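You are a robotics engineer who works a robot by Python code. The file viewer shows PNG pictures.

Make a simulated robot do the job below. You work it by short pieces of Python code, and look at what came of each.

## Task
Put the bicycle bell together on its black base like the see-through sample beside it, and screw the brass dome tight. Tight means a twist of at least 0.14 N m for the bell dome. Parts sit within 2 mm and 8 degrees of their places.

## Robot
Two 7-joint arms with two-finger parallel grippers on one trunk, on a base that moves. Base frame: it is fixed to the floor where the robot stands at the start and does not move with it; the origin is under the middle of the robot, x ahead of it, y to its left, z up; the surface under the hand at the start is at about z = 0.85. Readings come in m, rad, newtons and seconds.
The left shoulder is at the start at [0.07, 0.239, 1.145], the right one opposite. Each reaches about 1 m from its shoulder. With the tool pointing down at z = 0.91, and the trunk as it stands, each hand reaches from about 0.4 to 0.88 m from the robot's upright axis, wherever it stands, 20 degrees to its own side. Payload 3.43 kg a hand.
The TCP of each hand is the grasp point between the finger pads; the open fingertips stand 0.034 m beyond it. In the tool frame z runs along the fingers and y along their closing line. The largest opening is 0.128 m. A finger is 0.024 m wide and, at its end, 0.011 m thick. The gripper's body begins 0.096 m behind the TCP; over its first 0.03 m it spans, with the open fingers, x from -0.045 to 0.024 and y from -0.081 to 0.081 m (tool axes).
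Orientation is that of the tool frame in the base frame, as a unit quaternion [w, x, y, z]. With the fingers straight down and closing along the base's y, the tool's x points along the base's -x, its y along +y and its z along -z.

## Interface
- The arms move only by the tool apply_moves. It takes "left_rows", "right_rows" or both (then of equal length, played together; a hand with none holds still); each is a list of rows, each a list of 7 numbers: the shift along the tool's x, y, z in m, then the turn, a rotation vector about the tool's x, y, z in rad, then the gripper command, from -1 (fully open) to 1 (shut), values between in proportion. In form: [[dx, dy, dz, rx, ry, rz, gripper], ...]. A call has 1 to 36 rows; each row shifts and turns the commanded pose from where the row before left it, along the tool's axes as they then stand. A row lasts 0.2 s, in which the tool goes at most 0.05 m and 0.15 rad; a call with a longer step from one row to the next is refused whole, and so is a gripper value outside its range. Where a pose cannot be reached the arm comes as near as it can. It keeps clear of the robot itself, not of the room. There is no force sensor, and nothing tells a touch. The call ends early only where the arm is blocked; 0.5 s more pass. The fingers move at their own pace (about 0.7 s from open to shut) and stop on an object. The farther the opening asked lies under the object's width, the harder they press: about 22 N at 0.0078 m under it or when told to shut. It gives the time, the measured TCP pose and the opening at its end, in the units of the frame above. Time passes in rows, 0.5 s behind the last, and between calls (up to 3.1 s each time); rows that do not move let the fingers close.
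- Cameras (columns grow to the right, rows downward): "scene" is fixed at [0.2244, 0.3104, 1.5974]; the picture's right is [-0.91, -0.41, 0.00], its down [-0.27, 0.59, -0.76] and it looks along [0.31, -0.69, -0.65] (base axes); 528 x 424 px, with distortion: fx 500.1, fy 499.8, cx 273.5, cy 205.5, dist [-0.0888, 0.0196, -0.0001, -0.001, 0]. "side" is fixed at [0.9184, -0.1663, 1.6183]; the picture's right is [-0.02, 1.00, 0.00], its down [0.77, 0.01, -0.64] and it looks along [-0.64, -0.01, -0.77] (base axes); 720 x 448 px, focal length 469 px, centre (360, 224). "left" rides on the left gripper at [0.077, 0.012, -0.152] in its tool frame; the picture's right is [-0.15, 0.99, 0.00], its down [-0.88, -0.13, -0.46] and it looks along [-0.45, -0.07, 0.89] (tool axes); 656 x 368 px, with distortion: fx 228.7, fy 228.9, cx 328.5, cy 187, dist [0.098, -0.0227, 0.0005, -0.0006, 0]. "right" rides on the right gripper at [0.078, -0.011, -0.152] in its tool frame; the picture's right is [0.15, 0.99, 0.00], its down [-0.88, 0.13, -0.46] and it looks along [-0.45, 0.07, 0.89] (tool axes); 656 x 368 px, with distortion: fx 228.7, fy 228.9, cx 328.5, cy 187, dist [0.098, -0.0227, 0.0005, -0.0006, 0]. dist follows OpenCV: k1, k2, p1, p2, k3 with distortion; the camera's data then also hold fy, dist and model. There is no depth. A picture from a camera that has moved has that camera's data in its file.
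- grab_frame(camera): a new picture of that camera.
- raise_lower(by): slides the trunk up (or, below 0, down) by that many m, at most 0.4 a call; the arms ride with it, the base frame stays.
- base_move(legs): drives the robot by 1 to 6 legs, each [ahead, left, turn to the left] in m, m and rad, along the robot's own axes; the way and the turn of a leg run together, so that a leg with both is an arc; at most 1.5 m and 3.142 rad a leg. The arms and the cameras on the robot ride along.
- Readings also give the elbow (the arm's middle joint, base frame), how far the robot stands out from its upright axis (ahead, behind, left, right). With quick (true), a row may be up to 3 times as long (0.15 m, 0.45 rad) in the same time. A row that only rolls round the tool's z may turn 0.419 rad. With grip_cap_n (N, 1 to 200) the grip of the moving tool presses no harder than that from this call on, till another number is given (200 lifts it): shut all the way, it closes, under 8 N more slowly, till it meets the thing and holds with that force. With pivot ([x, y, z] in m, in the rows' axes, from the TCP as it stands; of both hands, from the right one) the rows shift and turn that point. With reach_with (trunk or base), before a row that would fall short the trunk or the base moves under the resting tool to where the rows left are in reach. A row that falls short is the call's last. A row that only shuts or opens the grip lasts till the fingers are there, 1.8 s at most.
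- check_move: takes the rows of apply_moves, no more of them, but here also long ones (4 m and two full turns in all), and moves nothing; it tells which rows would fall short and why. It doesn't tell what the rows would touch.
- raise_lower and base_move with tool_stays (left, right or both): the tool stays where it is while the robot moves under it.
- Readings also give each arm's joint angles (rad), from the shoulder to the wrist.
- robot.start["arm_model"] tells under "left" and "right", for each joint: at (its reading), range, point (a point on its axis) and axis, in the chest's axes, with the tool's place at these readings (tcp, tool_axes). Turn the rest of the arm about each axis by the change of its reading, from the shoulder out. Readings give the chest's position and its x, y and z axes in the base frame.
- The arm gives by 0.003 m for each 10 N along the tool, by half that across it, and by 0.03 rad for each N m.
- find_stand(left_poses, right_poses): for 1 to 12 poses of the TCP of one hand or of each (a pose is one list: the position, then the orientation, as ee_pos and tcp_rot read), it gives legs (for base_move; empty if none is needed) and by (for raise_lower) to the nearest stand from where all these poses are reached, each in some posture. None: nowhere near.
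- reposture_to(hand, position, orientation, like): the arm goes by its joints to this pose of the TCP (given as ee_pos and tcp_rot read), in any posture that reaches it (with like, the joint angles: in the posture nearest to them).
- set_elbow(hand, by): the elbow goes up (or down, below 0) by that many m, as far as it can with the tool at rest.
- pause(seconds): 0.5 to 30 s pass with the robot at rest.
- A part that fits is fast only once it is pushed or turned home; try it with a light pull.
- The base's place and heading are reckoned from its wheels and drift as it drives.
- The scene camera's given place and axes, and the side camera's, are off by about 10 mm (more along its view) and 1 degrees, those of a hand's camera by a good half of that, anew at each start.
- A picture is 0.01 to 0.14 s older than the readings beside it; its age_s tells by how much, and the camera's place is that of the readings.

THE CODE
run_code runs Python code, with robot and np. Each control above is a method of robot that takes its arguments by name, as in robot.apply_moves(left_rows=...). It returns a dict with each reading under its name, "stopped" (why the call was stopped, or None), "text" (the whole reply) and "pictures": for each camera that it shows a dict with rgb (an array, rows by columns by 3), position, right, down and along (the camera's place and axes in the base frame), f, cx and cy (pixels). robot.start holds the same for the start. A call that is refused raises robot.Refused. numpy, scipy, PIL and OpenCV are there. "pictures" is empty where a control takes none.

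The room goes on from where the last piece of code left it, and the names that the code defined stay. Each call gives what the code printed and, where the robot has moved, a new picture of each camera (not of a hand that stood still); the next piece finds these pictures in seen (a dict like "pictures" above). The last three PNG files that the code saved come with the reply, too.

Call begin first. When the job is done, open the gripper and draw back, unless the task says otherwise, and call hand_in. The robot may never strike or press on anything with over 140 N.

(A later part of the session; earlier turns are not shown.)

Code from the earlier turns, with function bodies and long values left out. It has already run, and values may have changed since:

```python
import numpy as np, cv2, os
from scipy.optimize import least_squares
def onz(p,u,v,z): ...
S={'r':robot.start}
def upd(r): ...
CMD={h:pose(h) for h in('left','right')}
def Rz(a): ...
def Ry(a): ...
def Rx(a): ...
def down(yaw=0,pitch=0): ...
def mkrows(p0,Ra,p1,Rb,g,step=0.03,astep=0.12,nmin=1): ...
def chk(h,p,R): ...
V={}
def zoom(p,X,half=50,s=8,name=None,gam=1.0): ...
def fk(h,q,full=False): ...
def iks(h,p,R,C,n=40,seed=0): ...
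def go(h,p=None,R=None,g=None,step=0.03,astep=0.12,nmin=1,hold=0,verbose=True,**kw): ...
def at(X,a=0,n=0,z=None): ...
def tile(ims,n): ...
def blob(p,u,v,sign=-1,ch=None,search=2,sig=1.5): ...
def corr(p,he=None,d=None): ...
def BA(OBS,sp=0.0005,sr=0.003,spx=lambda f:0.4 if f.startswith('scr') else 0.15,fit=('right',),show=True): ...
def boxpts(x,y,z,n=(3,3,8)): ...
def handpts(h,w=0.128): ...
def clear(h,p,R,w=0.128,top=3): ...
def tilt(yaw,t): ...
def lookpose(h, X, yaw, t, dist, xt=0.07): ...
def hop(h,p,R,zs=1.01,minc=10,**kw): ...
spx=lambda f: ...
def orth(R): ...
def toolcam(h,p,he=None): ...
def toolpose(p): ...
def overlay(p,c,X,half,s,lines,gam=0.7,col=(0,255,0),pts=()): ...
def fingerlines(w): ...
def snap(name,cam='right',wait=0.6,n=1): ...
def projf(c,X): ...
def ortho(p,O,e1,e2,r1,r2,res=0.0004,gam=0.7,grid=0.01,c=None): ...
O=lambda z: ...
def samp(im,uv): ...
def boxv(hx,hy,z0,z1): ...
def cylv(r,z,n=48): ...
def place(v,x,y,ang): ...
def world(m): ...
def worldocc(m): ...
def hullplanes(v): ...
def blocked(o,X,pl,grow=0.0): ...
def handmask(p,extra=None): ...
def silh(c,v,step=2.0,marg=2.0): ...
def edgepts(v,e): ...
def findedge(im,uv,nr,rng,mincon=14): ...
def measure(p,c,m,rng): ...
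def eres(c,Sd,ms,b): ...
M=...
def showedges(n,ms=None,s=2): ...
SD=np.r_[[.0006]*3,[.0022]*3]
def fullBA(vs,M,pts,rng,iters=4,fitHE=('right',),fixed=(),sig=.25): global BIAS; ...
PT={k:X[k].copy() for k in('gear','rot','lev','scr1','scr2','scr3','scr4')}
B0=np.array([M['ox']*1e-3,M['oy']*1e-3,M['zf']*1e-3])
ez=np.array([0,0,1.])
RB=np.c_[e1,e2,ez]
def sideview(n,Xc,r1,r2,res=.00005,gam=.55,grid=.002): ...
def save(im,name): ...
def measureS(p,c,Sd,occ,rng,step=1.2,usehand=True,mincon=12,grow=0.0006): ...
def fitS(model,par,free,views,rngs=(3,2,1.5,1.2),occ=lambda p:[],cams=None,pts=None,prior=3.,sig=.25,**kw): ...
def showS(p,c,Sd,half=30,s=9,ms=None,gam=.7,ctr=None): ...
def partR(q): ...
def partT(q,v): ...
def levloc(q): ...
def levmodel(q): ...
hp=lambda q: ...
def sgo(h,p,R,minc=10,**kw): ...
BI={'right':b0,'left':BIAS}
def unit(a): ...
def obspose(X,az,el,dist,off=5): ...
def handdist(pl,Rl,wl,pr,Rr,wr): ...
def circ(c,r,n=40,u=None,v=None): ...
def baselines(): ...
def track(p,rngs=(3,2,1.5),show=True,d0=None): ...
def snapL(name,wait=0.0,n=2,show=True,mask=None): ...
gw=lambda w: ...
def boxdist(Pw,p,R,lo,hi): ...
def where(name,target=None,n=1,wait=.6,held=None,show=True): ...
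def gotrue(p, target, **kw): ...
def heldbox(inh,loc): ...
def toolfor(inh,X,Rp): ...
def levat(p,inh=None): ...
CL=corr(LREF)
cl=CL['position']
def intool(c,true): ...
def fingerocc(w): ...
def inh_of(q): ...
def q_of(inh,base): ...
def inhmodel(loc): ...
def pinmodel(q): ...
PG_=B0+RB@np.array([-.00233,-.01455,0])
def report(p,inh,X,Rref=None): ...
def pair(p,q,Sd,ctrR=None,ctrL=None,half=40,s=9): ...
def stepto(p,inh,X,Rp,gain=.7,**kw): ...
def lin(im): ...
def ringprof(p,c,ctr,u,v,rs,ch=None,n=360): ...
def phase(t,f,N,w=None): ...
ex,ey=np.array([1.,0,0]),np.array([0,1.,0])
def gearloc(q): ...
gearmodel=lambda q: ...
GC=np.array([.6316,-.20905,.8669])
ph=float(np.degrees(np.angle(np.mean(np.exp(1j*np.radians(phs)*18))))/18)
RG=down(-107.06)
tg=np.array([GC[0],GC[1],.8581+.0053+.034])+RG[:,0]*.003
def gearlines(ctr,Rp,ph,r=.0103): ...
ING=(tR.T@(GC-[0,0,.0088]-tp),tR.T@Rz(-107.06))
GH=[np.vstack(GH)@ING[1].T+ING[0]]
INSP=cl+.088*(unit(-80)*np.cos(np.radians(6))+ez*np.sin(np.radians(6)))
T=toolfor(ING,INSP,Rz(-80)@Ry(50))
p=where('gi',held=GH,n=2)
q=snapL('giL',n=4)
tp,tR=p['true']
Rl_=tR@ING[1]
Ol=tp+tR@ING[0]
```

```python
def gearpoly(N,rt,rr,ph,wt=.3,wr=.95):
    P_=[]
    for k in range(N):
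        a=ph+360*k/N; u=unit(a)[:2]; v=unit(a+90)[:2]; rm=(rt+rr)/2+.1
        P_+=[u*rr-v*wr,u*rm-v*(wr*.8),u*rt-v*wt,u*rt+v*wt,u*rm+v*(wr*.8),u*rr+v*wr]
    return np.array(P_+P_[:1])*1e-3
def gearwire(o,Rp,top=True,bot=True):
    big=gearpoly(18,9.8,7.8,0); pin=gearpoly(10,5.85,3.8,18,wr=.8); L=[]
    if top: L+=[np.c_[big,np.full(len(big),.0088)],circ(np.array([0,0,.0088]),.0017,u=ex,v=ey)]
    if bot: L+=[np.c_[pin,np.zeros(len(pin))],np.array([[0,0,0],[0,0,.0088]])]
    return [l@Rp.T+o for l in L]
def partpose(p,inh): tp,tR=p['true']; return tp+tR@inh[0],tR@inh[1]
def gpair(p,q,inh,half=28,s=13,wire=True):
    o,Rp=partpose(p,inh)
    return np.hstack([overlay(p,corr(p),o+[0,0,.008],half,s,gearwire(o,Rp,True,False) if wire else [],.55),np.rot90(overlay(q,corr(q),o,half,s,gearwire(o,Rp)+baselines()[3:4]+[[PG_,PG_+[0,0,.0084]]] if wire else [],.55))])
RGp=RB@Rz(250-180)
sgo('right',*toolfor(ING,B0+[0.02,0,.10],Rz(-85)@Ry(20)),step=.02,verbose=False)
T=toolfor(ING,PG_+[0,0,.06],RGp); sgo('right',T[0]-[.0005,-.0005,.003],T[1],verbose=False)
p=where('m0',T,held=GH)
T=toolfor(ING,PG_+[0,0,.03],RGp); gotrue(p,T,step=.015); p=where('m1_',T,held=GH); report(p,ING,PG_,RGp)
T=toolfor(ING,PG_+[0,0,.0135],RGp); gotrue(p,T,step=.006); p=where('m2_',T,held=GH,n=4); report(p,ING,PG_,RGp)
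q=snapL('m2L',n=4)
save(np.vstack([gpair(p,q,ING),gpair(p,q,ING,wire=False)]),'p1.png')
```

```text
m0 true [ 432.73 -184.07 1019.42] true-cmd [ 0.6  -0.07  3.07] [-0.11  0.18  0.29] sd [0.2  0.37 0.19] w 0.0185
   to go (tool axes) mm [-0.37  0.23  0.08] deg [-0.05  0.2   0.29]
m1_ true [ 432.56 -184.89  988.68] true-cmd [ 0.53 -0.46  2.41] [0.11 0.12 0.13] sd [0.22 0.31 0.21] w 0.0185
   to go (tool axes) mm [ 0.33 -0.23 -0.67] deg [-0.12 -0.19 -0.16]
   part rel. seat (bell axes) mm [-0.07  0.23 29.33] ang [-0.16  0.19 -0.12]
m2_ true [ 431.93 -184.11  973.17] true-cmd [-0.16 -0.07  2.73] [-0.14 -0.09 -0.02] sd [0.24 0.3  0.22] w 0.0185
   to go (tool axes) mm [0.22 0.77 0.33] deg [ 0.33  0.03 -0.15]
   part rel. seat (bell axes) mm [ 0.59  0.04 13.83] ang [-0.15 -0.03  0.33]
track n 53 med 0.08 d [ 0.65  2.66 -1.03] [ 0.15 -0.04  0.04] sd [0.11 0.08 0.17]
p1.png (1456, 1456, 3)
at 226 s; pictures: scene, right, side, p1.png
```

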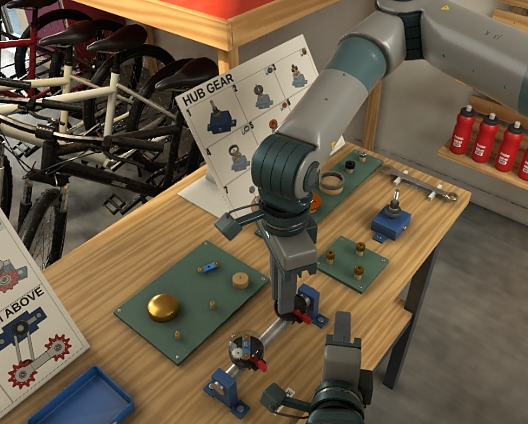

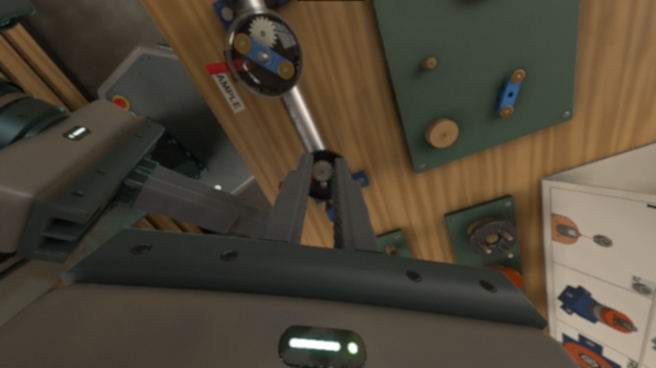

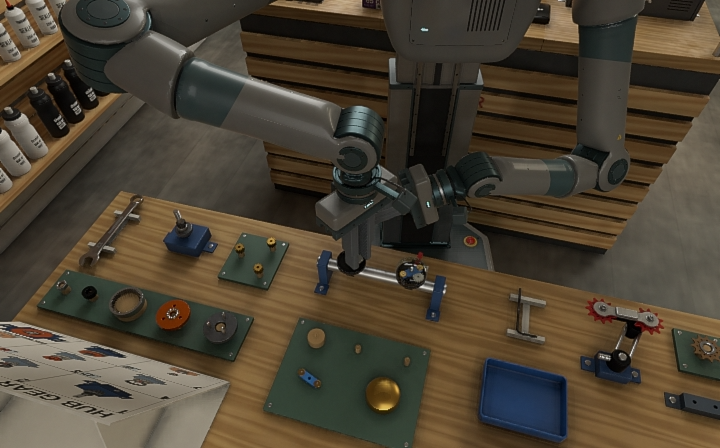

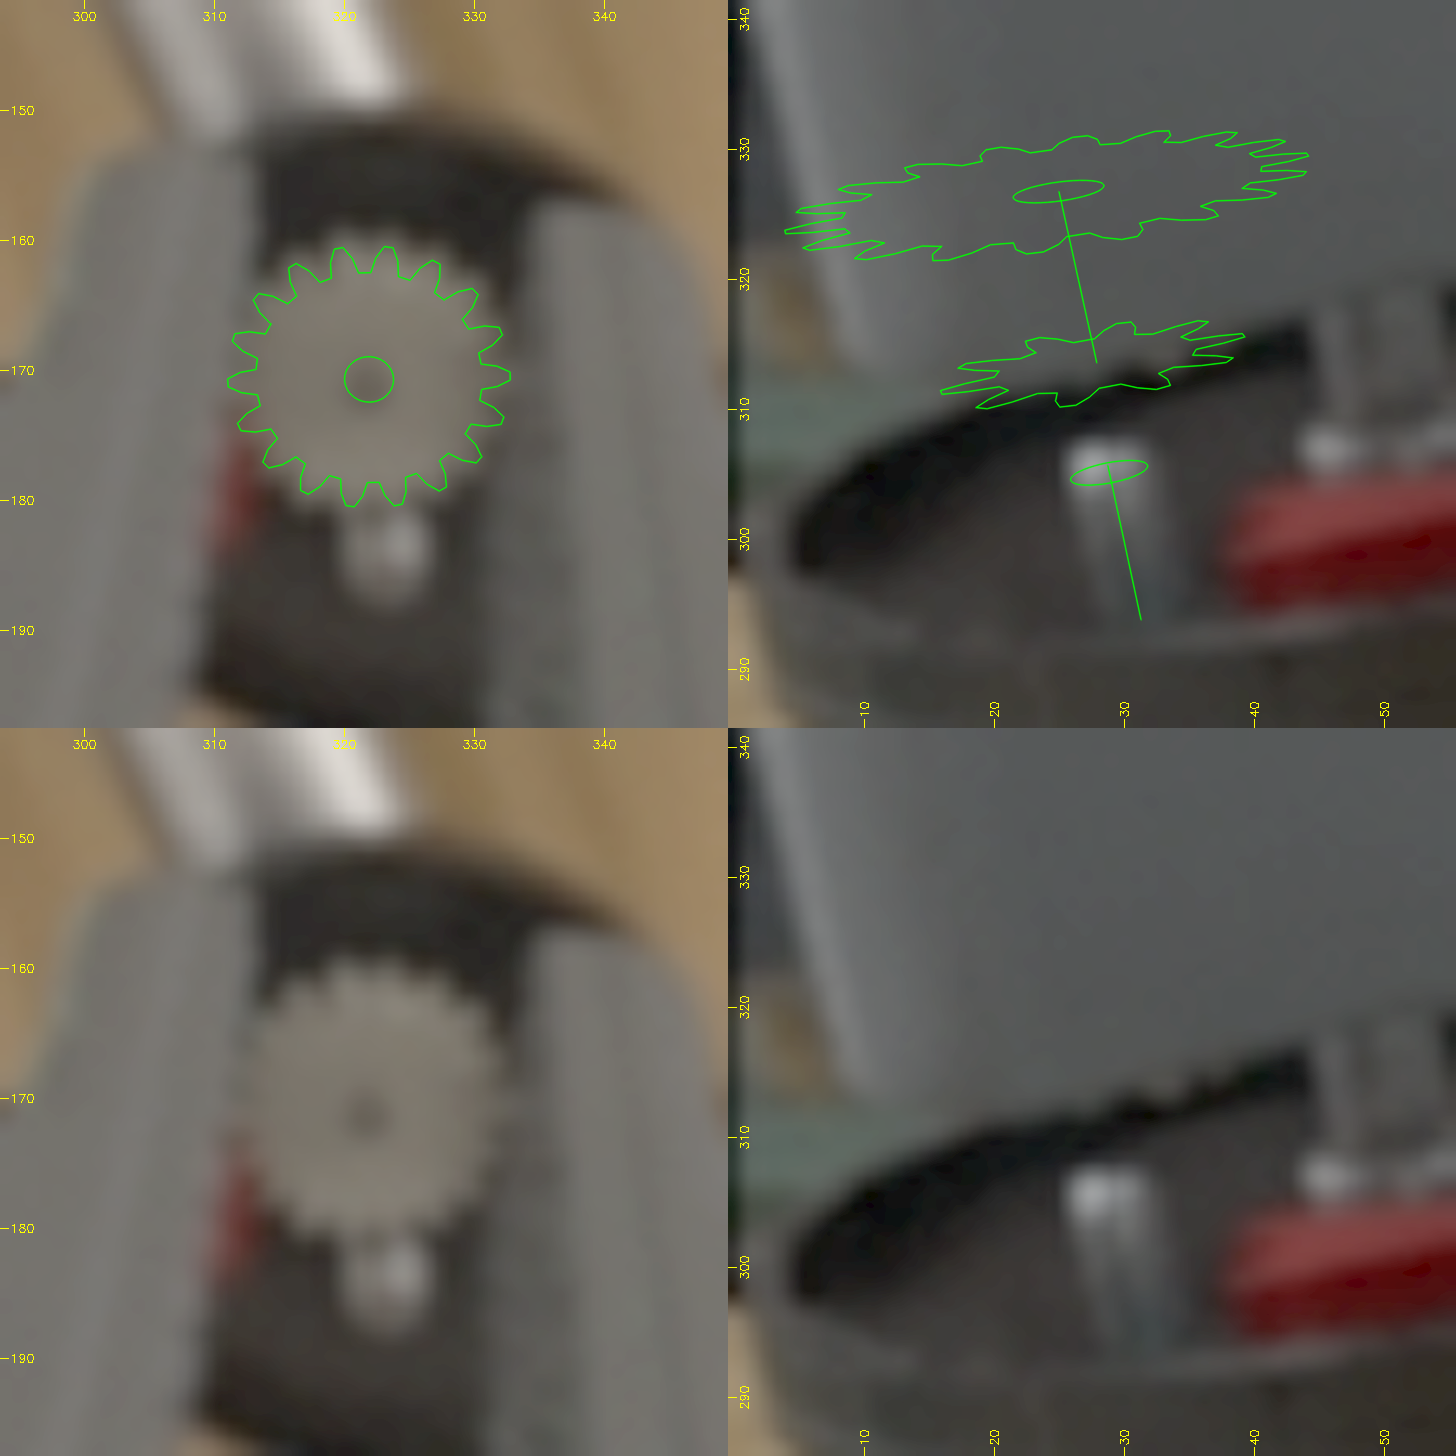

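```python
def track(p,rngs=(3,2,1.5),show=True,d0=None):
    d=np.zeros(6) if d0 is None else d0.copy(); sd=p.get('sd',SD); b=BI.get(p['cam'],.5); dm=d.copy() if p.get('rel') else np.zeros(6)
    Sd=world(M); ob=[]
    for rng in rngs:
        c=corr(p,d=d); ms=measure(p,c,M,rng); ob=[]
        for Xp,sg,ch,sig in (p.get('feats') or FEATS if p['cam']=='right' else []):
            uv=projf(c,Xp)
            if not(10<uv[0]<645 and 10<uv[1]<235) or handmask(p)[int(uv[1]),int(uv[0])]: continue
            bl=blob(p,*uv,sg,ch,sig=sig)
            if bl is not None and np.linalg.norm(bl[0]-uv)<rng: ob.append((Xp,bl[0]))
        def f(x):
            c=corr(p,d=x*sd); return np.r_[eres(c,Sd,ms,b)/.25,np.ravel([(projf(c,Xp)-uv)/.12 for Xp,uv in ob]),x-dm/sd]
        s=least_squares(f,d/sd,loss='cauchy',f_scale=1.5,max_nfev=12); d=s.x*sd
    p['d']=d; cov=np.linalg.inv(s.jac.T@s.jac)*np.outer(sd,sd); p['cov']=cov; p['nob']=len(ob)
    r=p['tcp'][1][:,2]*.038; J=np.c_[np.eye(3),-np.array([[0,-r[2],r[1]],[r[2],0,-r[0]],[-r[1],r[0],0]])]
    p['sdd']=np.sqrt(np.diag(J@cov@J.T))
    if show: print('track n',len(s.fun)-6,'med %.2f'%(np.median(np.abs(s.fun))*.25),'d',np.round(d[:3]*1e3,2),np.round(np.degrees(d[3:]),2),'sd',np.round(p['sdd'][:3]*1e3,2))
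    return p
FEATS=[(PT['rot'],-1,2,1.8)]
p=V['m2_']; track(p); p['true']=toolpose(p); report(p,ING,PG_,RGp); print(p['nob'])
tc=toolcam('right',p); bl=blob(p,321.7,171.2,-1,None,sig=1.5); print(bl)
hx=onz(tc,*bl[0],ING[0][2]-.0088); print('hole in tool',hx*1e3)
save(showedges('m2_',s=2),'p1.png')
t,f=ringprof(p,tc,hx,ING[1][:,0],ING[1][:,1],np.linspace(.0086,.0096,5))
for a0 in(0,180): w=(np.abs((np.degrees(t)-a0+180)%360-180)<55)*1.; print(a0,phase(t,f,18,w))
```

```text
track n 113 med 0.06 d [ 0.23  0.62 -0.57] [-0.22 -0.2   0.01] sd [0.17 0.19 0.21]
   part rel. seat (bell axes) mm [ 0.73  0.11 13.67] ang [-0.16  0.    0.36]
1
(array([321.6865, 171.5257]), np.float64(9.063469498266826))
hole in tool [-2.3766 -0.0554 30.7179]
p1.png (736, 1312, 3)
0 (np.float64(0.0021463447368519715), np.float64(0.6308478181127516))
180 (np.float64(0.0009496726637241452), np.float64(-4.536667808546321))
at 226 s; pictures: p1.png
```

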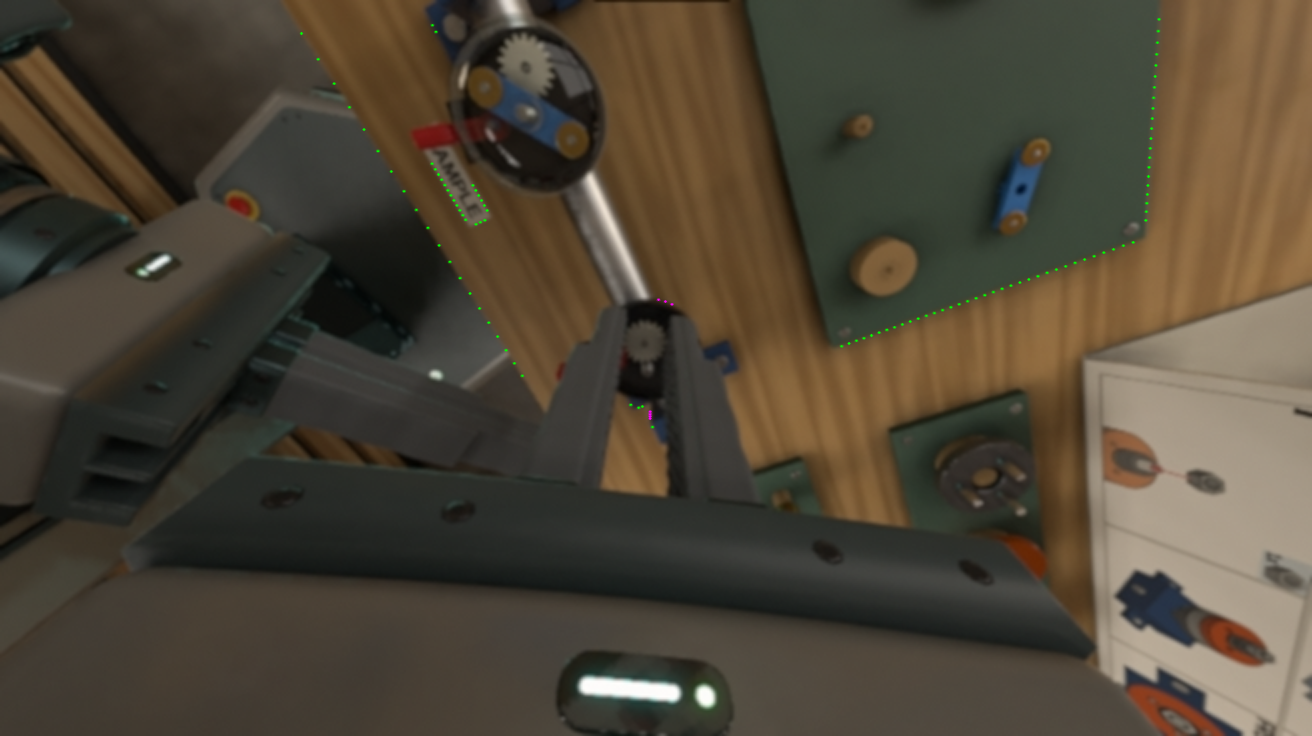

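```python
from scipy.optimize import minimize
def prism(poly,z0,z1,cs,ct,o,Rp,cam,cb=None):
    a=np.c_[poly,np.full(len(poly),z0)]@Rp.T+o; b=np.c_[poly,np.full(len(poly),z1)]@Rp.T+o
    F=[(np.array([a[i],a[i+1],b[i+1],b[i]]),cs) for i in range(len(poly)-1)]
    up=(cam-b[0])@Rp[:,2]>0; dn=(cam-a[0])@Rp[:,2]<0
    if up: F=[(a,cs)]+F+[(b,ct)]
    elif dn: F=[(b,cs)]+F+[(a,cb or ct)]
    return F
def render(c,F,box,ncls,sig,ss=8):
    u0,v0,u1,v1=box; L=np.zeros(((v1-v0)*ss,(u1-u0)*ss),np.uint8)
    for poly,k in F: cv2.fillPoly(L,[np.round(((projf(c,poly)-[u0,v0]+.5)*ss-.5)*64).astype(np.int32)],k,8,6)
    return [cv2.GaussianBlur(cv2.resize((L==k).astype(np.float32),(u1-u0,v1-v0),interpolation=cv2.INTER_AREA),(0,0),sig) for k in range(ncls)]
def rcfit(p,c,facef,x0,box,mask,ncls,sig,grad=(0,),step=.4,show=None):
    u0,v0,u1,v1=box; im=lin(p['rgb'][v0:v1,u0:u1]); yy,xx=np.mgrid[v0:v1,u0:u1]; xx=(xx-xx.mean())/10; yy=(yy-yy.mean())/10
    W=1/np.sqrt(im.mean(2)+.02)
    def ev(x):
        Cv=render(c,facef(x),box,ncls,sig); A=np.stack(Cv+[Cv[k]*g for k in grad for g in(xx,yy,xx*xx,yy*yy)],-1)
        co=np.linalg.lstsq((A*W[...,None])[mask],(im*W[...,None])[mask],rcond=1e-4)[0]; return A@co
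    cost=lambda x:(((ev(x)-im)*W[...,None])[mask]**2).mean()
    x0=np.array(x0,float); s=minimize(cost,x0,method='Nelder-Mead',options=dict(initial_simplex=np.vstack([x0,x0+np.eye(len(x0))*step]),xatol=.01,fatol=1e-9,maxfev=250))
    vis=lambda a:cv2.resize((255*np.clip(a*2,0,1)**.45).astype(np.uint8),None,fx=10,fy=10,interpolation=cv2.INTER_NEAREST)
    return s.x,np.sqrt(s.fun),np.hstack([vis(im),vis(np.maximum(ev(s.x),0)*mask[...,None])])
BIG=gearpoly(18,9.8,7.8,0); PIN=gearpoly(10,5.85,3.8,18,wr=.8)
def gfaces(o,Rp,cam):
    big=prism(BIG,.0046,.0088,2,1,o,Rp,cam); pin=prism(PIN,0,.0046,2,1,o,Rp,cam)
    return (pin+big+[(circ(o+Rp[:,2]*.0088,.0017,u=Rp[:,0],v=Rp[:,1]),3)]) if (cam-o)@Rp[:,2]>.005 else big+pin
box=(306,152,338,188); yy,xx=np.mgrid[152:188,306:338]; u_=(xx-322)+(yy-171)*.14
mask=(u_>-6.5)&(u_<8.5)&(yy>154)&(yy<186)&~((np.abs(xx-323.3)<5.5)&(yy>179.5))
ims=[]
x,e,im=rcfit(p,tc,lambda x:gfaces(np.array([x[0],x[1],39.5])*1e-3,ING[1]@Rz(x[2]),tc['position']),[-2,0,0],box,mask,4,.95,grad=(0,1)); print(x,e); ims.append(im)
p0=V['m1_']; T=toolfor(ING,PG_+[0,0,.075],RGp); gotrue(p,T,step=.015); p=where('m3_',T,held=GH,n=4); q=snapL('m3L',n=4)
save(gpair(p,q,ING),'p1.png'); save(np.vstack(ims),'p2.png')
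```

```text
[-1.9939  0.0429 -0.4137] 0.012645553583610004
m3_ true [ 434.39 -184.55 1035.06] true-cmd [ 1.42 -0.13  3.29] [ 0.17  0.27 -0.18] sd [0.16 0.26 0.18] w 0.0185
   to go (tool axes) mm [-1.22 -1.26  0.72] deg [-0.5   0.07 -0.16]
track n 55 med 0.10 d [ 0.67  2.61 -1.11] [ 0.15 -0.03  0.03] sd [0.11 0.07 0.14]
p1.png (728, 1456, 3)
p2.png (360, 640, 3)
at 228 s; pictures: scene, right, side, p1.png, p2.png
```

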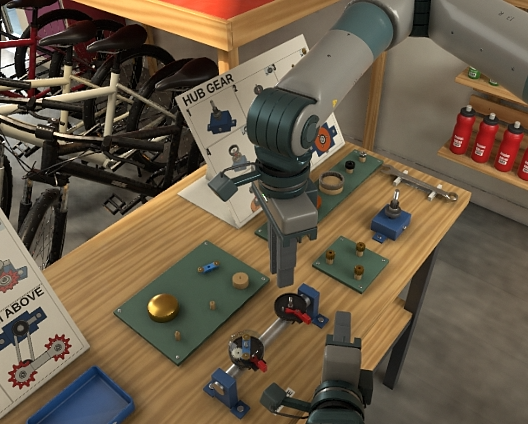

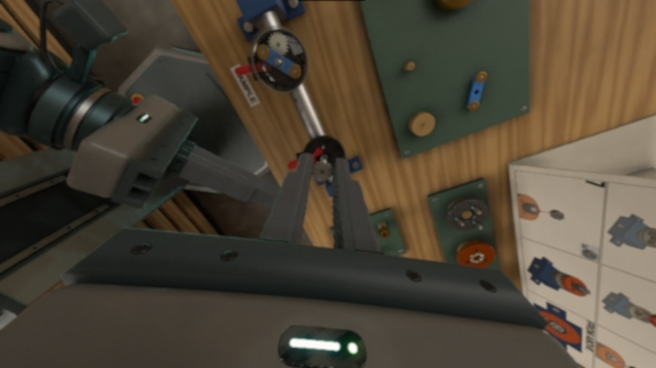

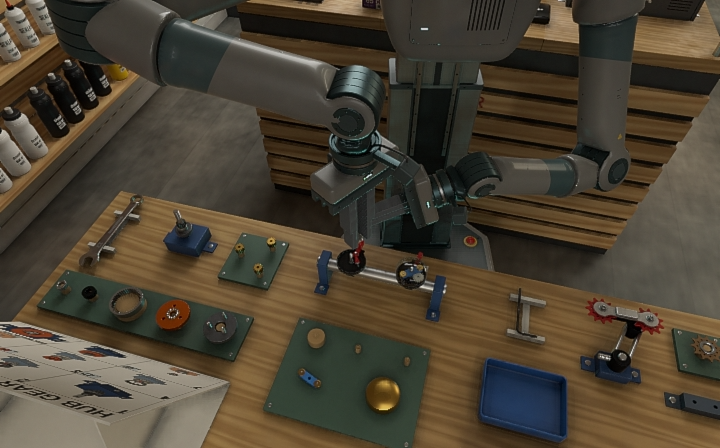

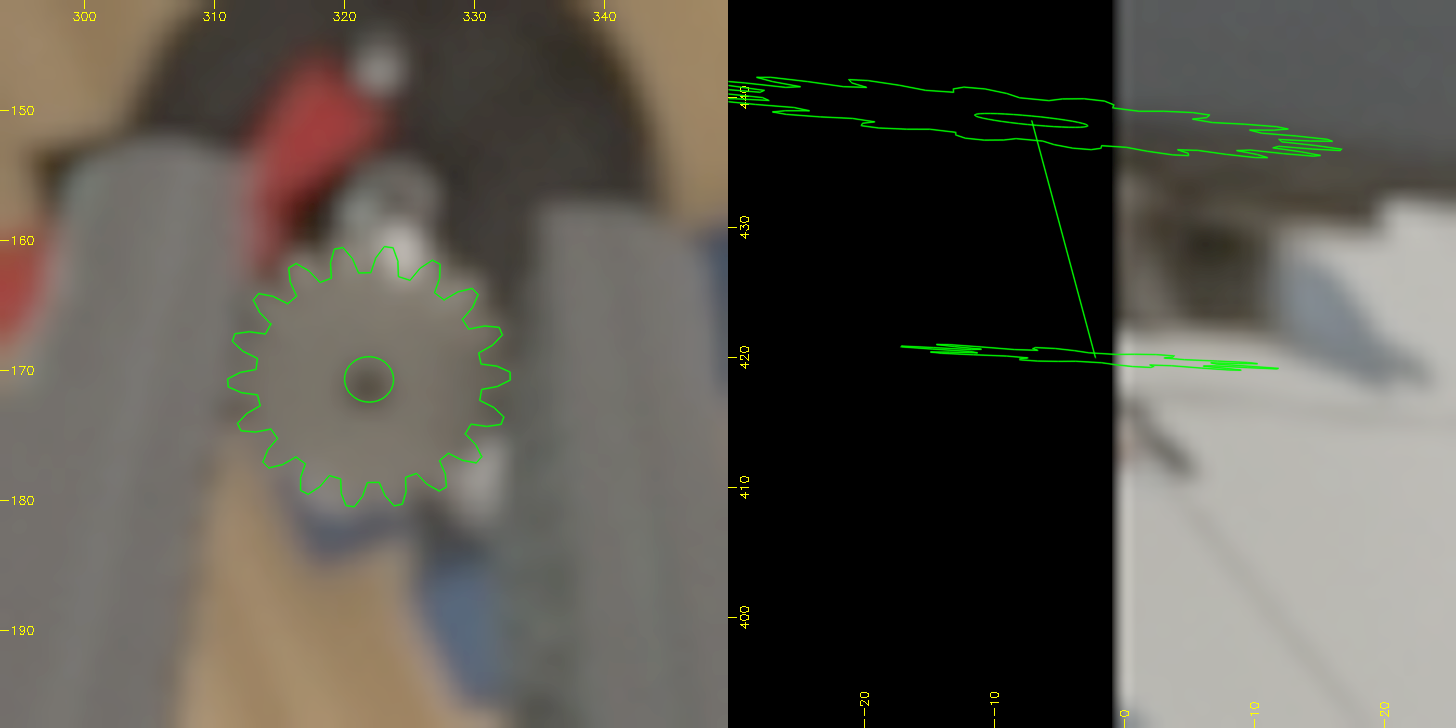

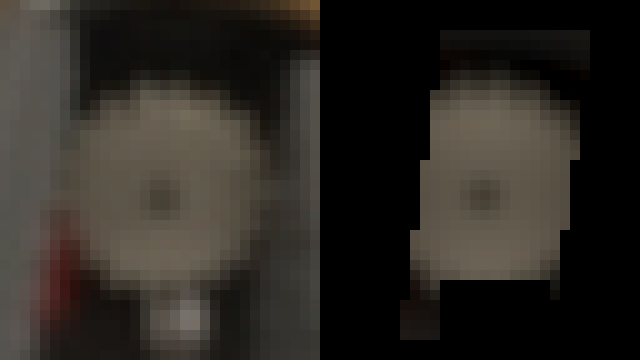

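```python
ING[0][:]=[-.002,.00004,.0395]
prs=[];ims=[]
for i,X_ in enumerate((PG_+[-.032,0,.068],PG_+[-.025,.0,.056])):
    T=toolfor(ING,X_,RGp); print(handdist(*CMD['left'],0,*T,.02)); gotrue(p,T,step=.015); p=where(f'n{i}',T,held=GH,n=3); q=snapL(f'n{i}L',n=4); prs.append((p,q))
    o,Rp=partpose(p,ING); big=np.c_[BIG,np.full(len(BIG),.0046)]@Rp.T+o; fl=[np.array(l)@p['true'][1].T+p['true'][0] for l in fingerlines(.0196)]
    ims+=[np.rot90(overlay(q,corr(q),o+[0,0,.004],30,13,gearwire(o,Rp,False)+[big]+fl,.55)),np.rot90(overlay(q,corr(q),o+[0,0,.004],30,13,[],.55))]
save(tile(ims,2),'p1.png')
```

```text
56
n0 true [ 399.88 -184.23 1026.77] true-cmd [ 0.38 -0.19  2.73] [0.01 0.39 0.17] sd [0.12 0.19 0.2 ] w 0.0185
   to go (tool axes) mm [ 0.77  0.68 -0.56] deg [0.02 0.19 0.35]
track n 55 med 0.09 d [ 0.71  2.55 -1.1 ] [ 0.13 -0.04  0.05] sd [0.11 0.07 0.14]
53
n1 true [ 407.9  -184.16 1015.46] true-cmd [ 0.36 -0.19  2.86] [0.13 0.11 0.03] sd [0.11 0.22 0.19] w 0.0185
   to go (tool axes) mm [0.02 0.01 0.13] deg [ 0.11 -0.27 -0.14]
track n 56 med 0.11 d [ 0.65  2.56 -1.16] [ 0.12 -0.03  0.05] sd [0.11 0.07 0.14]
p1.png (1560, 1560, 3)
at 231 s; pictures: scene, right, side, p1.png
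```

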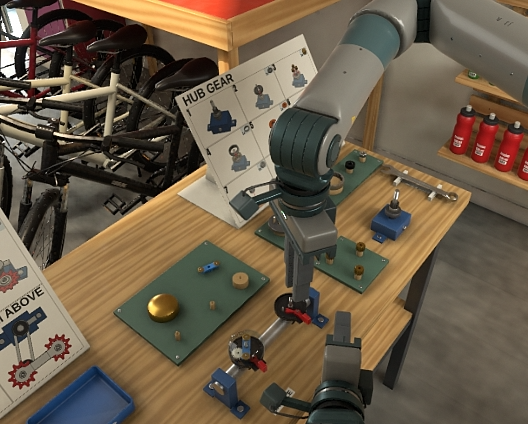

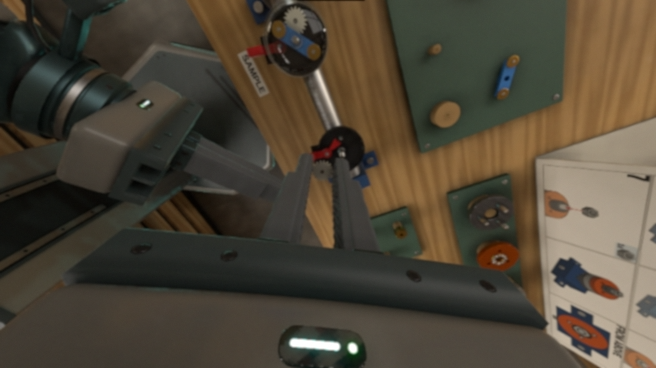

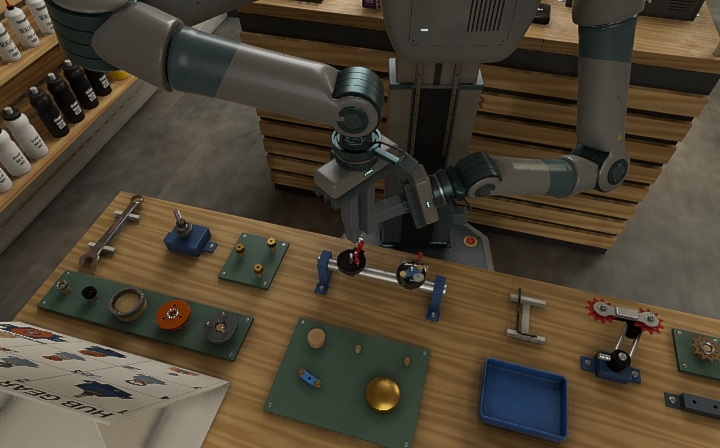

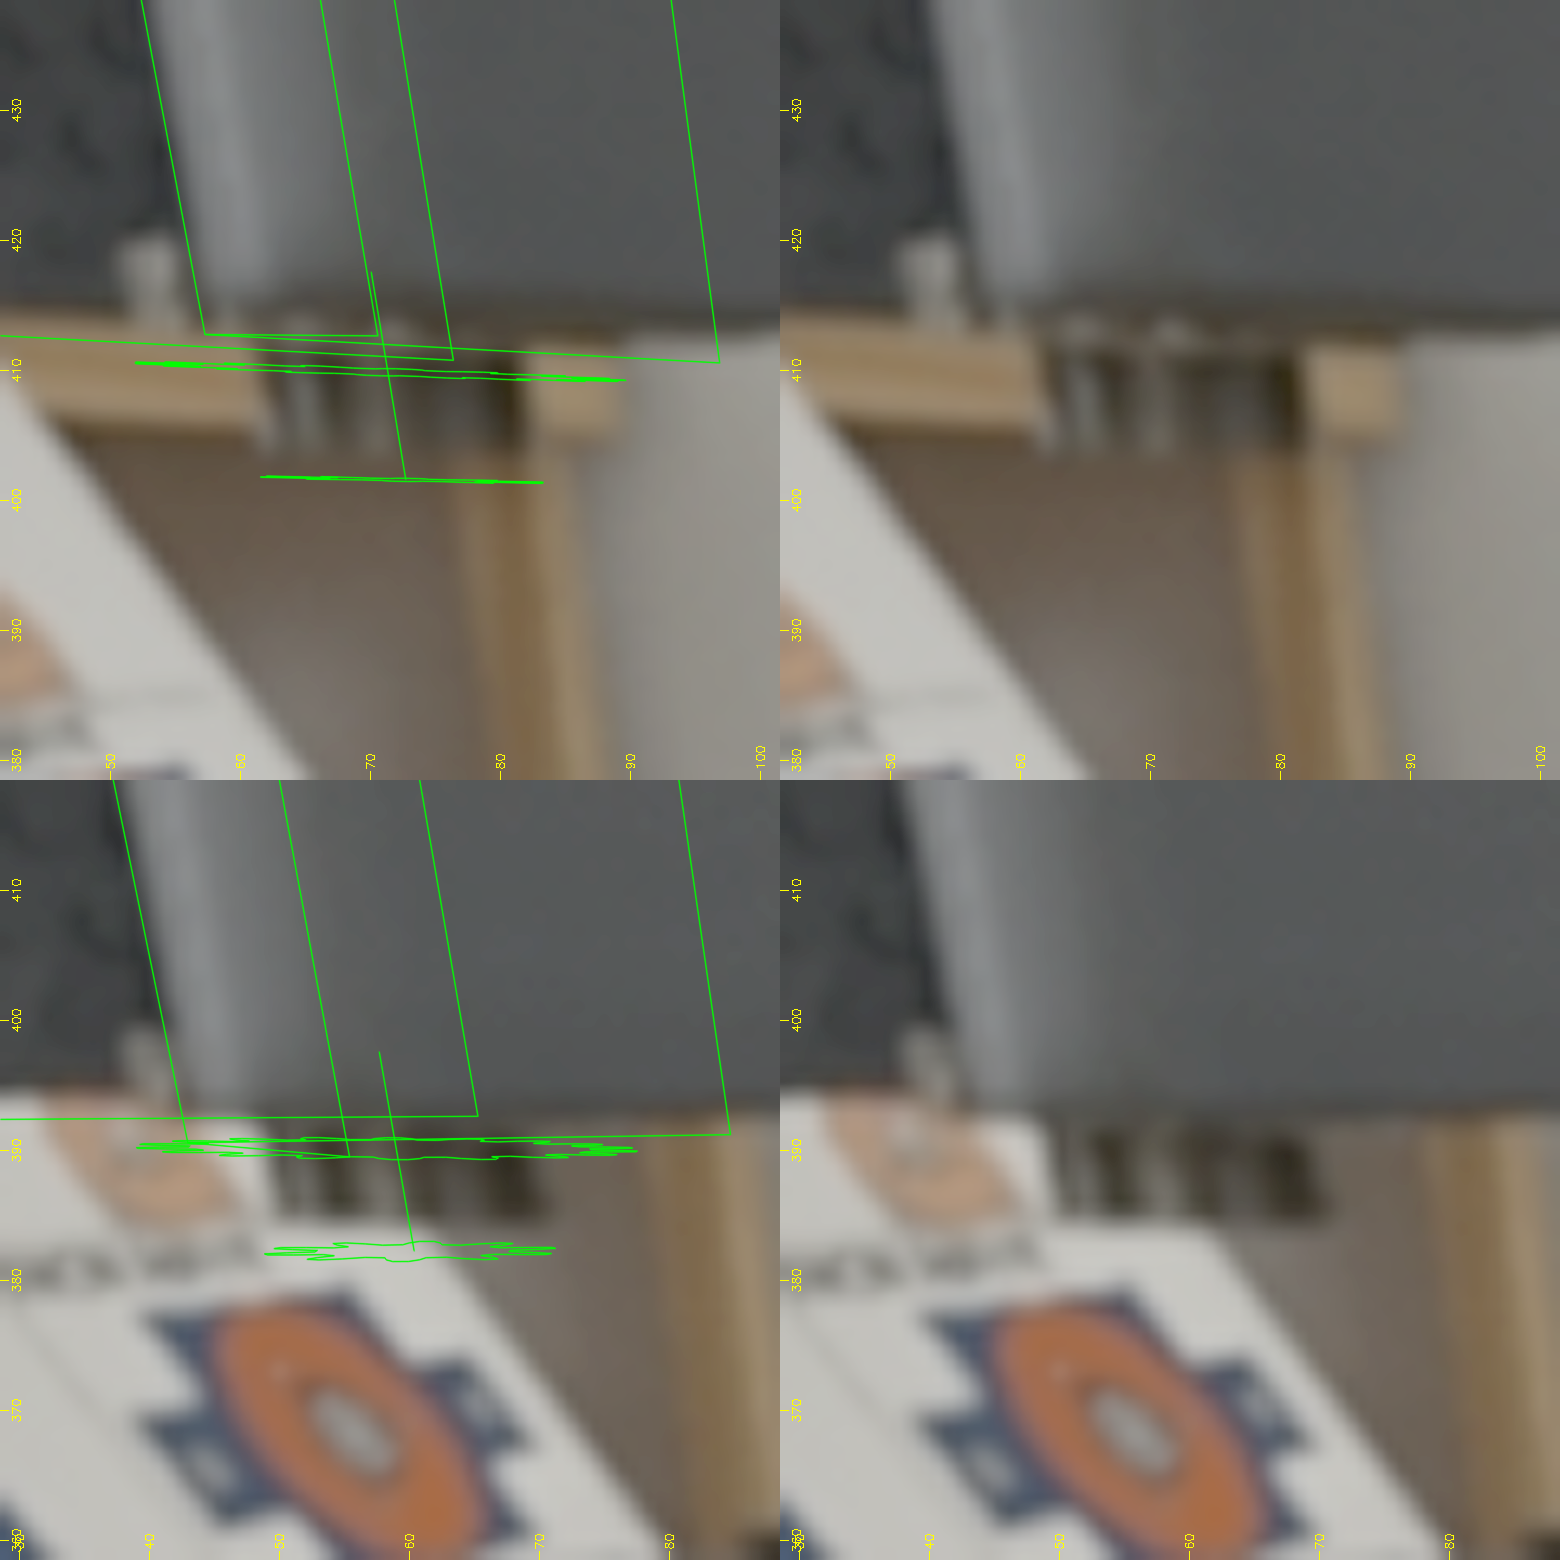

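```python
ING=(ING[0],ING[1]@Rz(-.4))
T=toolfor(ING,PG_+[0,0,.04],RGp); gotrue(p,T,step=.015); p=where('o0',held=GH); report(p,ING,PG_,RGp)
T=toolfor(ING,PG_+[0,0,.015],RGp); gotrue(p,T,step=.008); p=where('o1',held=GH,n=2); report(p,ING,PG_,RGp)
T=toolfor(ING,PG_+[0,0,.0115],RGp); gotrue(p,T,step=.002); p=where('o2',held=GH,n=3); report(p,ING,PG_,RGp)
stepto(p,ING,PG_+[0,0,.0098],RGp,step=.001); p=where('o3',held=GH,n=3); report(p,ING,PG_,RGp)
q=snapL('o3L',n=3)
def chkpair(p,q,inh,w=.0196):
    o,Rp=partpose(p,inh); fl=[np.array(l)@p['true'][1].T+p['true'][0] for l in fingerlines(w)]
    return np.hstack([overlay(p,corr(p),o+[0,0,.008],28,13,gearwire(o,Rp,True,False)+[circ(B0+[0,0,.0237],.0024),circ(B0+[0,0,.004],.027)],.55),np.rot90(overlay(q,corr(q),o,28,13,fl+[[PG_,PG_+[0,0,.0084]],[o,o+[0,0,.008]]],.55))])
save(chkpair(p,q,ING),'p1.png')
```

```text
o0 true [ 432.81 -184.2   999.44] true-cmd [ 0.27 -0.23  2.97] [-0.1  -0.   -0.05] sd [0.14 0.19 0.18] w 0.0185
   part rel. seat (bell axes) mm [-0.07  0.18 40.11] ang [-0.08 -0.08  0.24]
o1 true [ 432.79 -183.91  974.34] true-cmd [0.15 0.01 2.98] [-0.36 -0.13 -0.11] sd [0.16 0.18 0.18] w 0.0185
   part rel. seat (bell axes) mm [ 0.05 -0.04 15.01] ang [-0.05 -0.09  0.28]
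o2 true [ 433.05 -184.24  970.3 ] true-cmd [ 0.29 -0.08  2.46] [-0.18 -0.02 -0.16] sd [0.18 0.18 0.2 ] w 0.0185
   part rel. seat (bell axes) mm [-0.03 -0.07 10.97] ang [-0.05  0.05 -0.21]
o3 true [ 432.74 -184.59  969.33] true-cmd [ 0.02 -0.39  2.65] [-0.14 -0.02 -0.15] sd [0.15 0.18 0.17] w 0.0185
   part rel. seat (bell axes) mm [ 0.11  0.36 10.  ] ang [-0.04  0.07 -0.24]
track n 48 med 0.08 d [ 0.64  2.64 -1.05] [ 0.15 -0.04  0.03] sd [0.11 0.1  0.2 ]
p1.png (728, 1456, 3)
at 238 s; pictures: scene, right, side, p1.png
```

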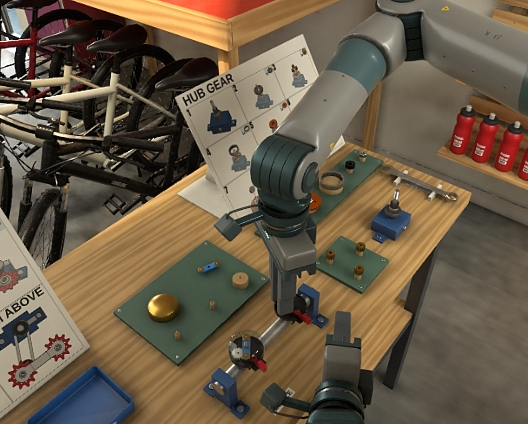

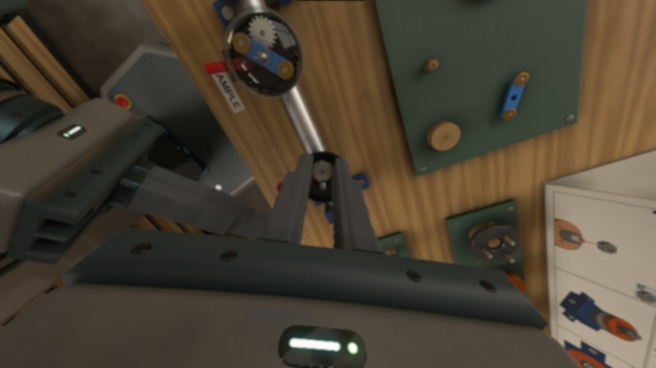

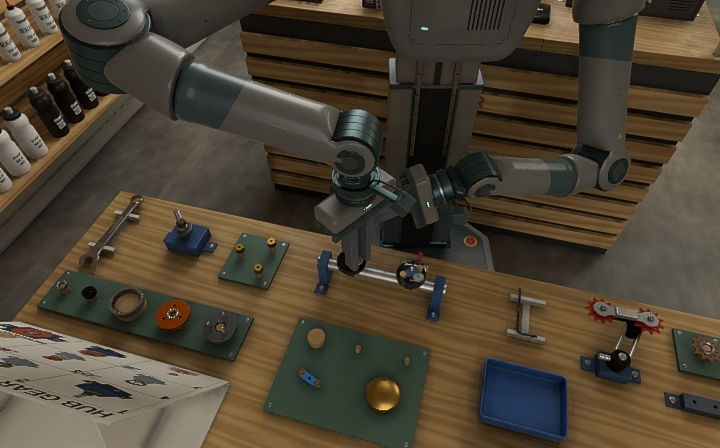

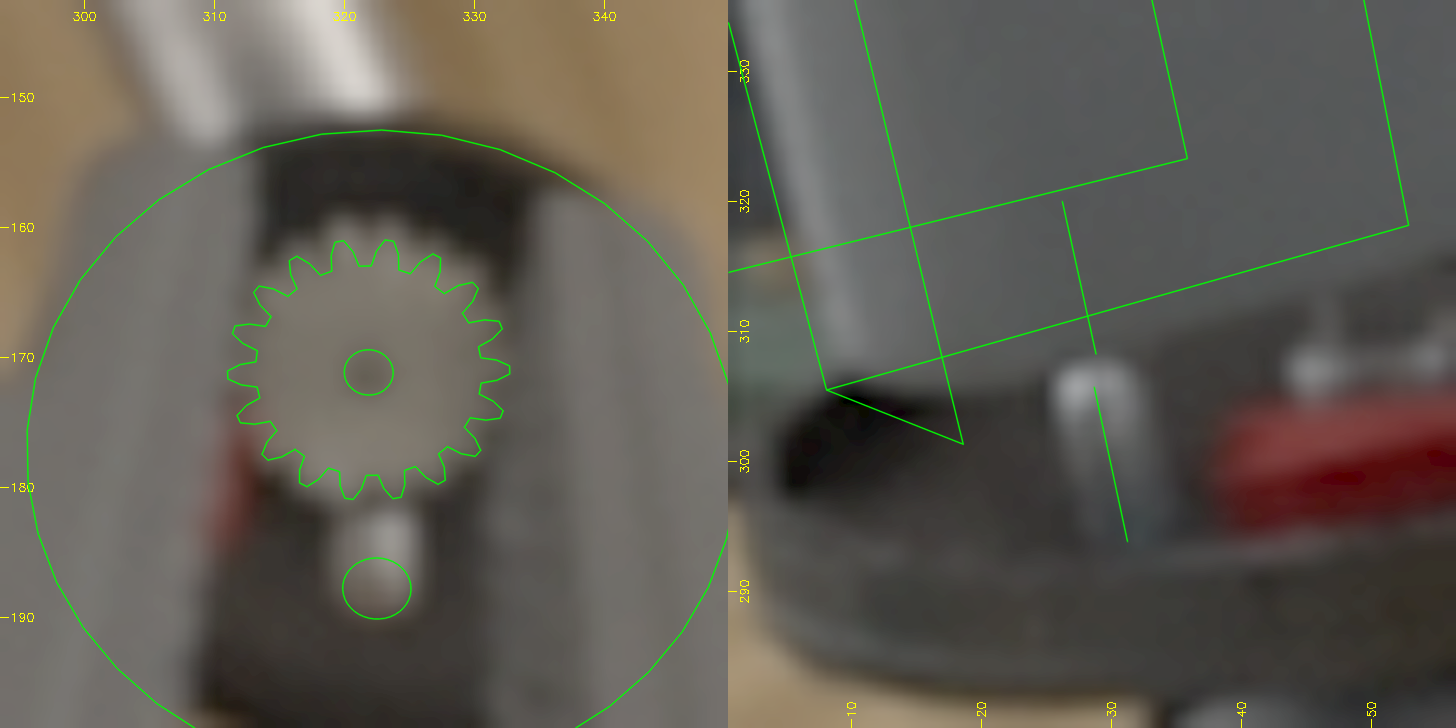

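```python
def descend(p,inh,X,Rp,hs,held,tag,lim=.0011,gain=.6):
    base=(p['true'][0]-p['cmd'][0])[2]
    for i,hz in enumerate(hs):
        stepto(p,inh,X+[0,0,hz],Rp,step=.001,gain=gain); p=where(f'{tag}{i}',held=held,n=2); report(p,inh,X,Rp)
        if (p['true'][0]-p['cmd'][0])[2]-base>lim: print('held up'); break
    return p
p=descend(p,ING,PG_,RGp,(.008,.0065,.005),GH,'oa')
q=snapL('o3L',n=3); save(chkpair(p,q,ING),'p1.png')
```

```text
oa0 true [ 433.   -183.99  967.63] true-cmd [0.13 0.04 2.95] [-0.15 -0.02 -0.17] sd [0.17 0.19 0.19] w 0.0185
   part rel. seat (bell axes) mm [ 0.12 -0.29  8.3 ] ang [-0.06  0.07 -0.23]
oa1 true [ 433.14 -184.19  966.03] true-cmd [0.28 0.03 3.15] [-0.14  0.05 -0.17] sd [0.19 0.19 0.21] w 0.0185
   part rel. seat (bell axes) mm [-0.04 -0.16  6.7 ] ang [-0.06  0.03 -0.29]
oa2 true [ 432.78 -184.41  963.93] true-cmd [-0.02 -0.12  2.75] [-0.07 -0.01 -0.18] sd [0.15 0.17 0.17] w 0.0185
   part rel. seat (bell axes) mm [0.16 0.14 4.6 ] ang [-0.07  0.12 -0.29]
track n 49 med 0.09 d [ 0.65  2.68 -0.99] [ 0.19 -0.05  0.03] sd [0.11 0.11 0.21]
p1.png (728, 1456, 3)
at 242 s; pictures: scene, right, side, p1.png
```

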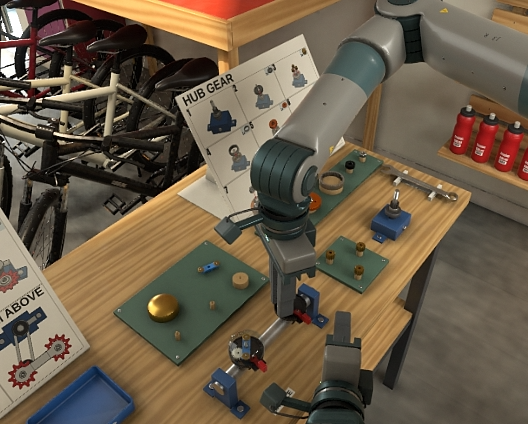

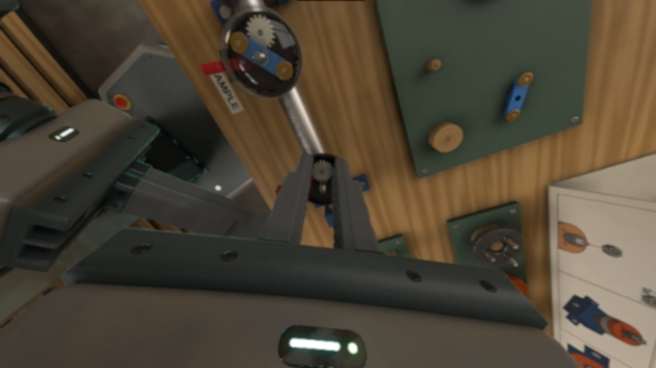

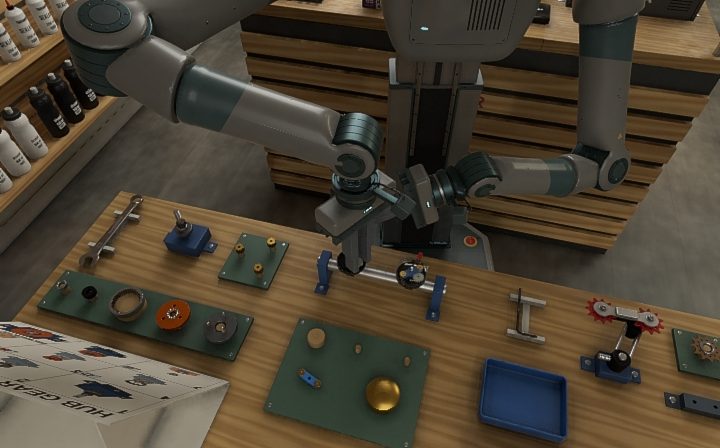

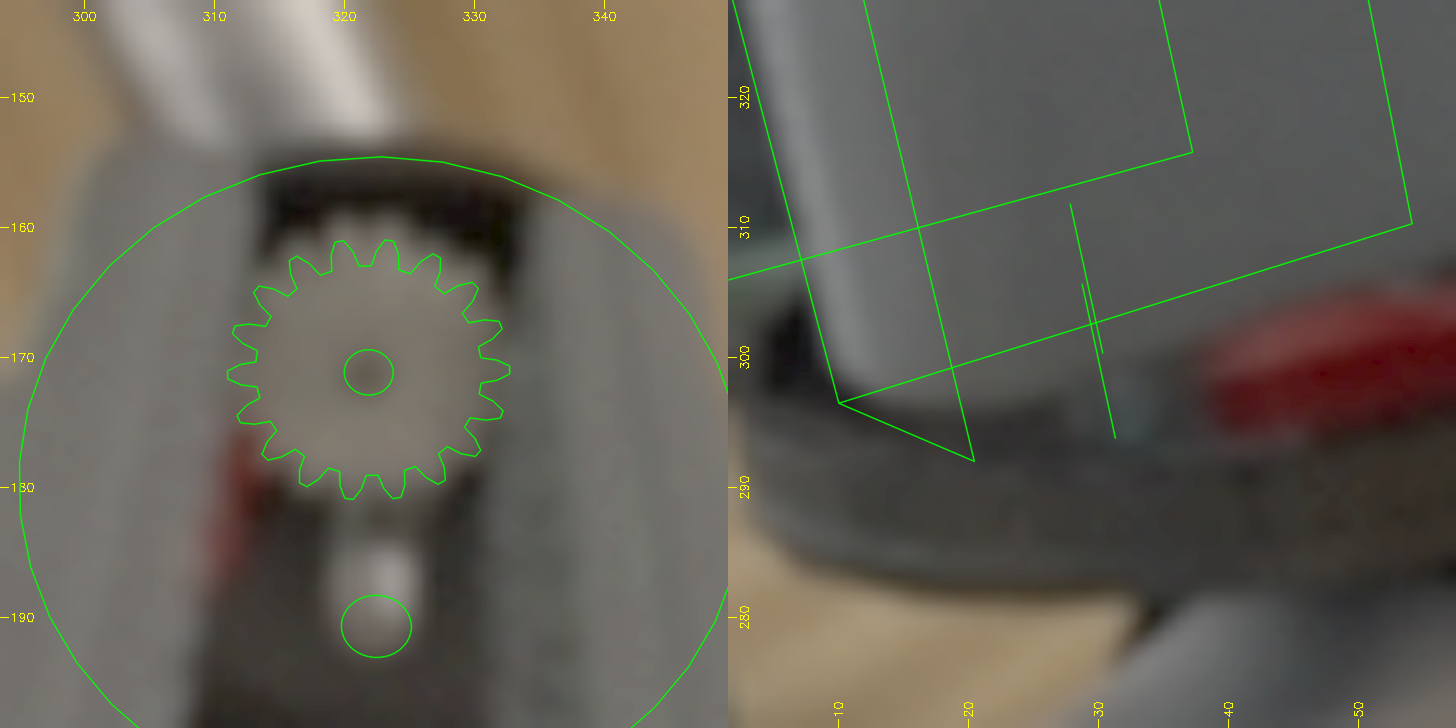

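```python
p=descend(p,ING,PG_,RGp,(.0033,.002,.0008),GH,'ob',gain=.4)
q=snapL('o3L',n=3); save(chkpair(p,q,ING),'p1.png')
```

```text
ob0 true [ 432.79 -184.54  962.94] true-cmd [-0.09 -0.27  3.05] [ 0.    0.02 -0.2 ] sd [0.16 0.17 0.17] w 0.0185
   part rel. seat (bell axes) mm [0.14 0.21 3.6 ] ang [-0.1   0.15 -0.36]
ob1 true [ 432.65 -184.38  961.19] true-cmd [-0.32 -0.17  2.91] [-0.06 -0.05 -0.16] sd [0.17 0.17 0.2 ] w 0.0185
   part rel. seat (bell axes) mm [0.27 0.15 1.86] ang [-0.05  0.15 -0.27]
ob2 true [ 432.57 -184.16  960.23] true-cmd [-0.52  0.05  3.01] [-0.14 -0.1  -0.14] sd [0.16 0.17 0.18] w 0.0185
   part rel. seat (bell axes) mm [0.39 0.02 0.9 ] ang [-0.03  0.13 -0.19]
track n 50 med 0.07 d [ 0.71  2.8  -1.06] [ 0.14 -0.05  0.03] sd [0.11 0.1  0.19]
p1.png (728, 1456, 3)
at 246 s; pictures: scene, right, side, p1.png
```

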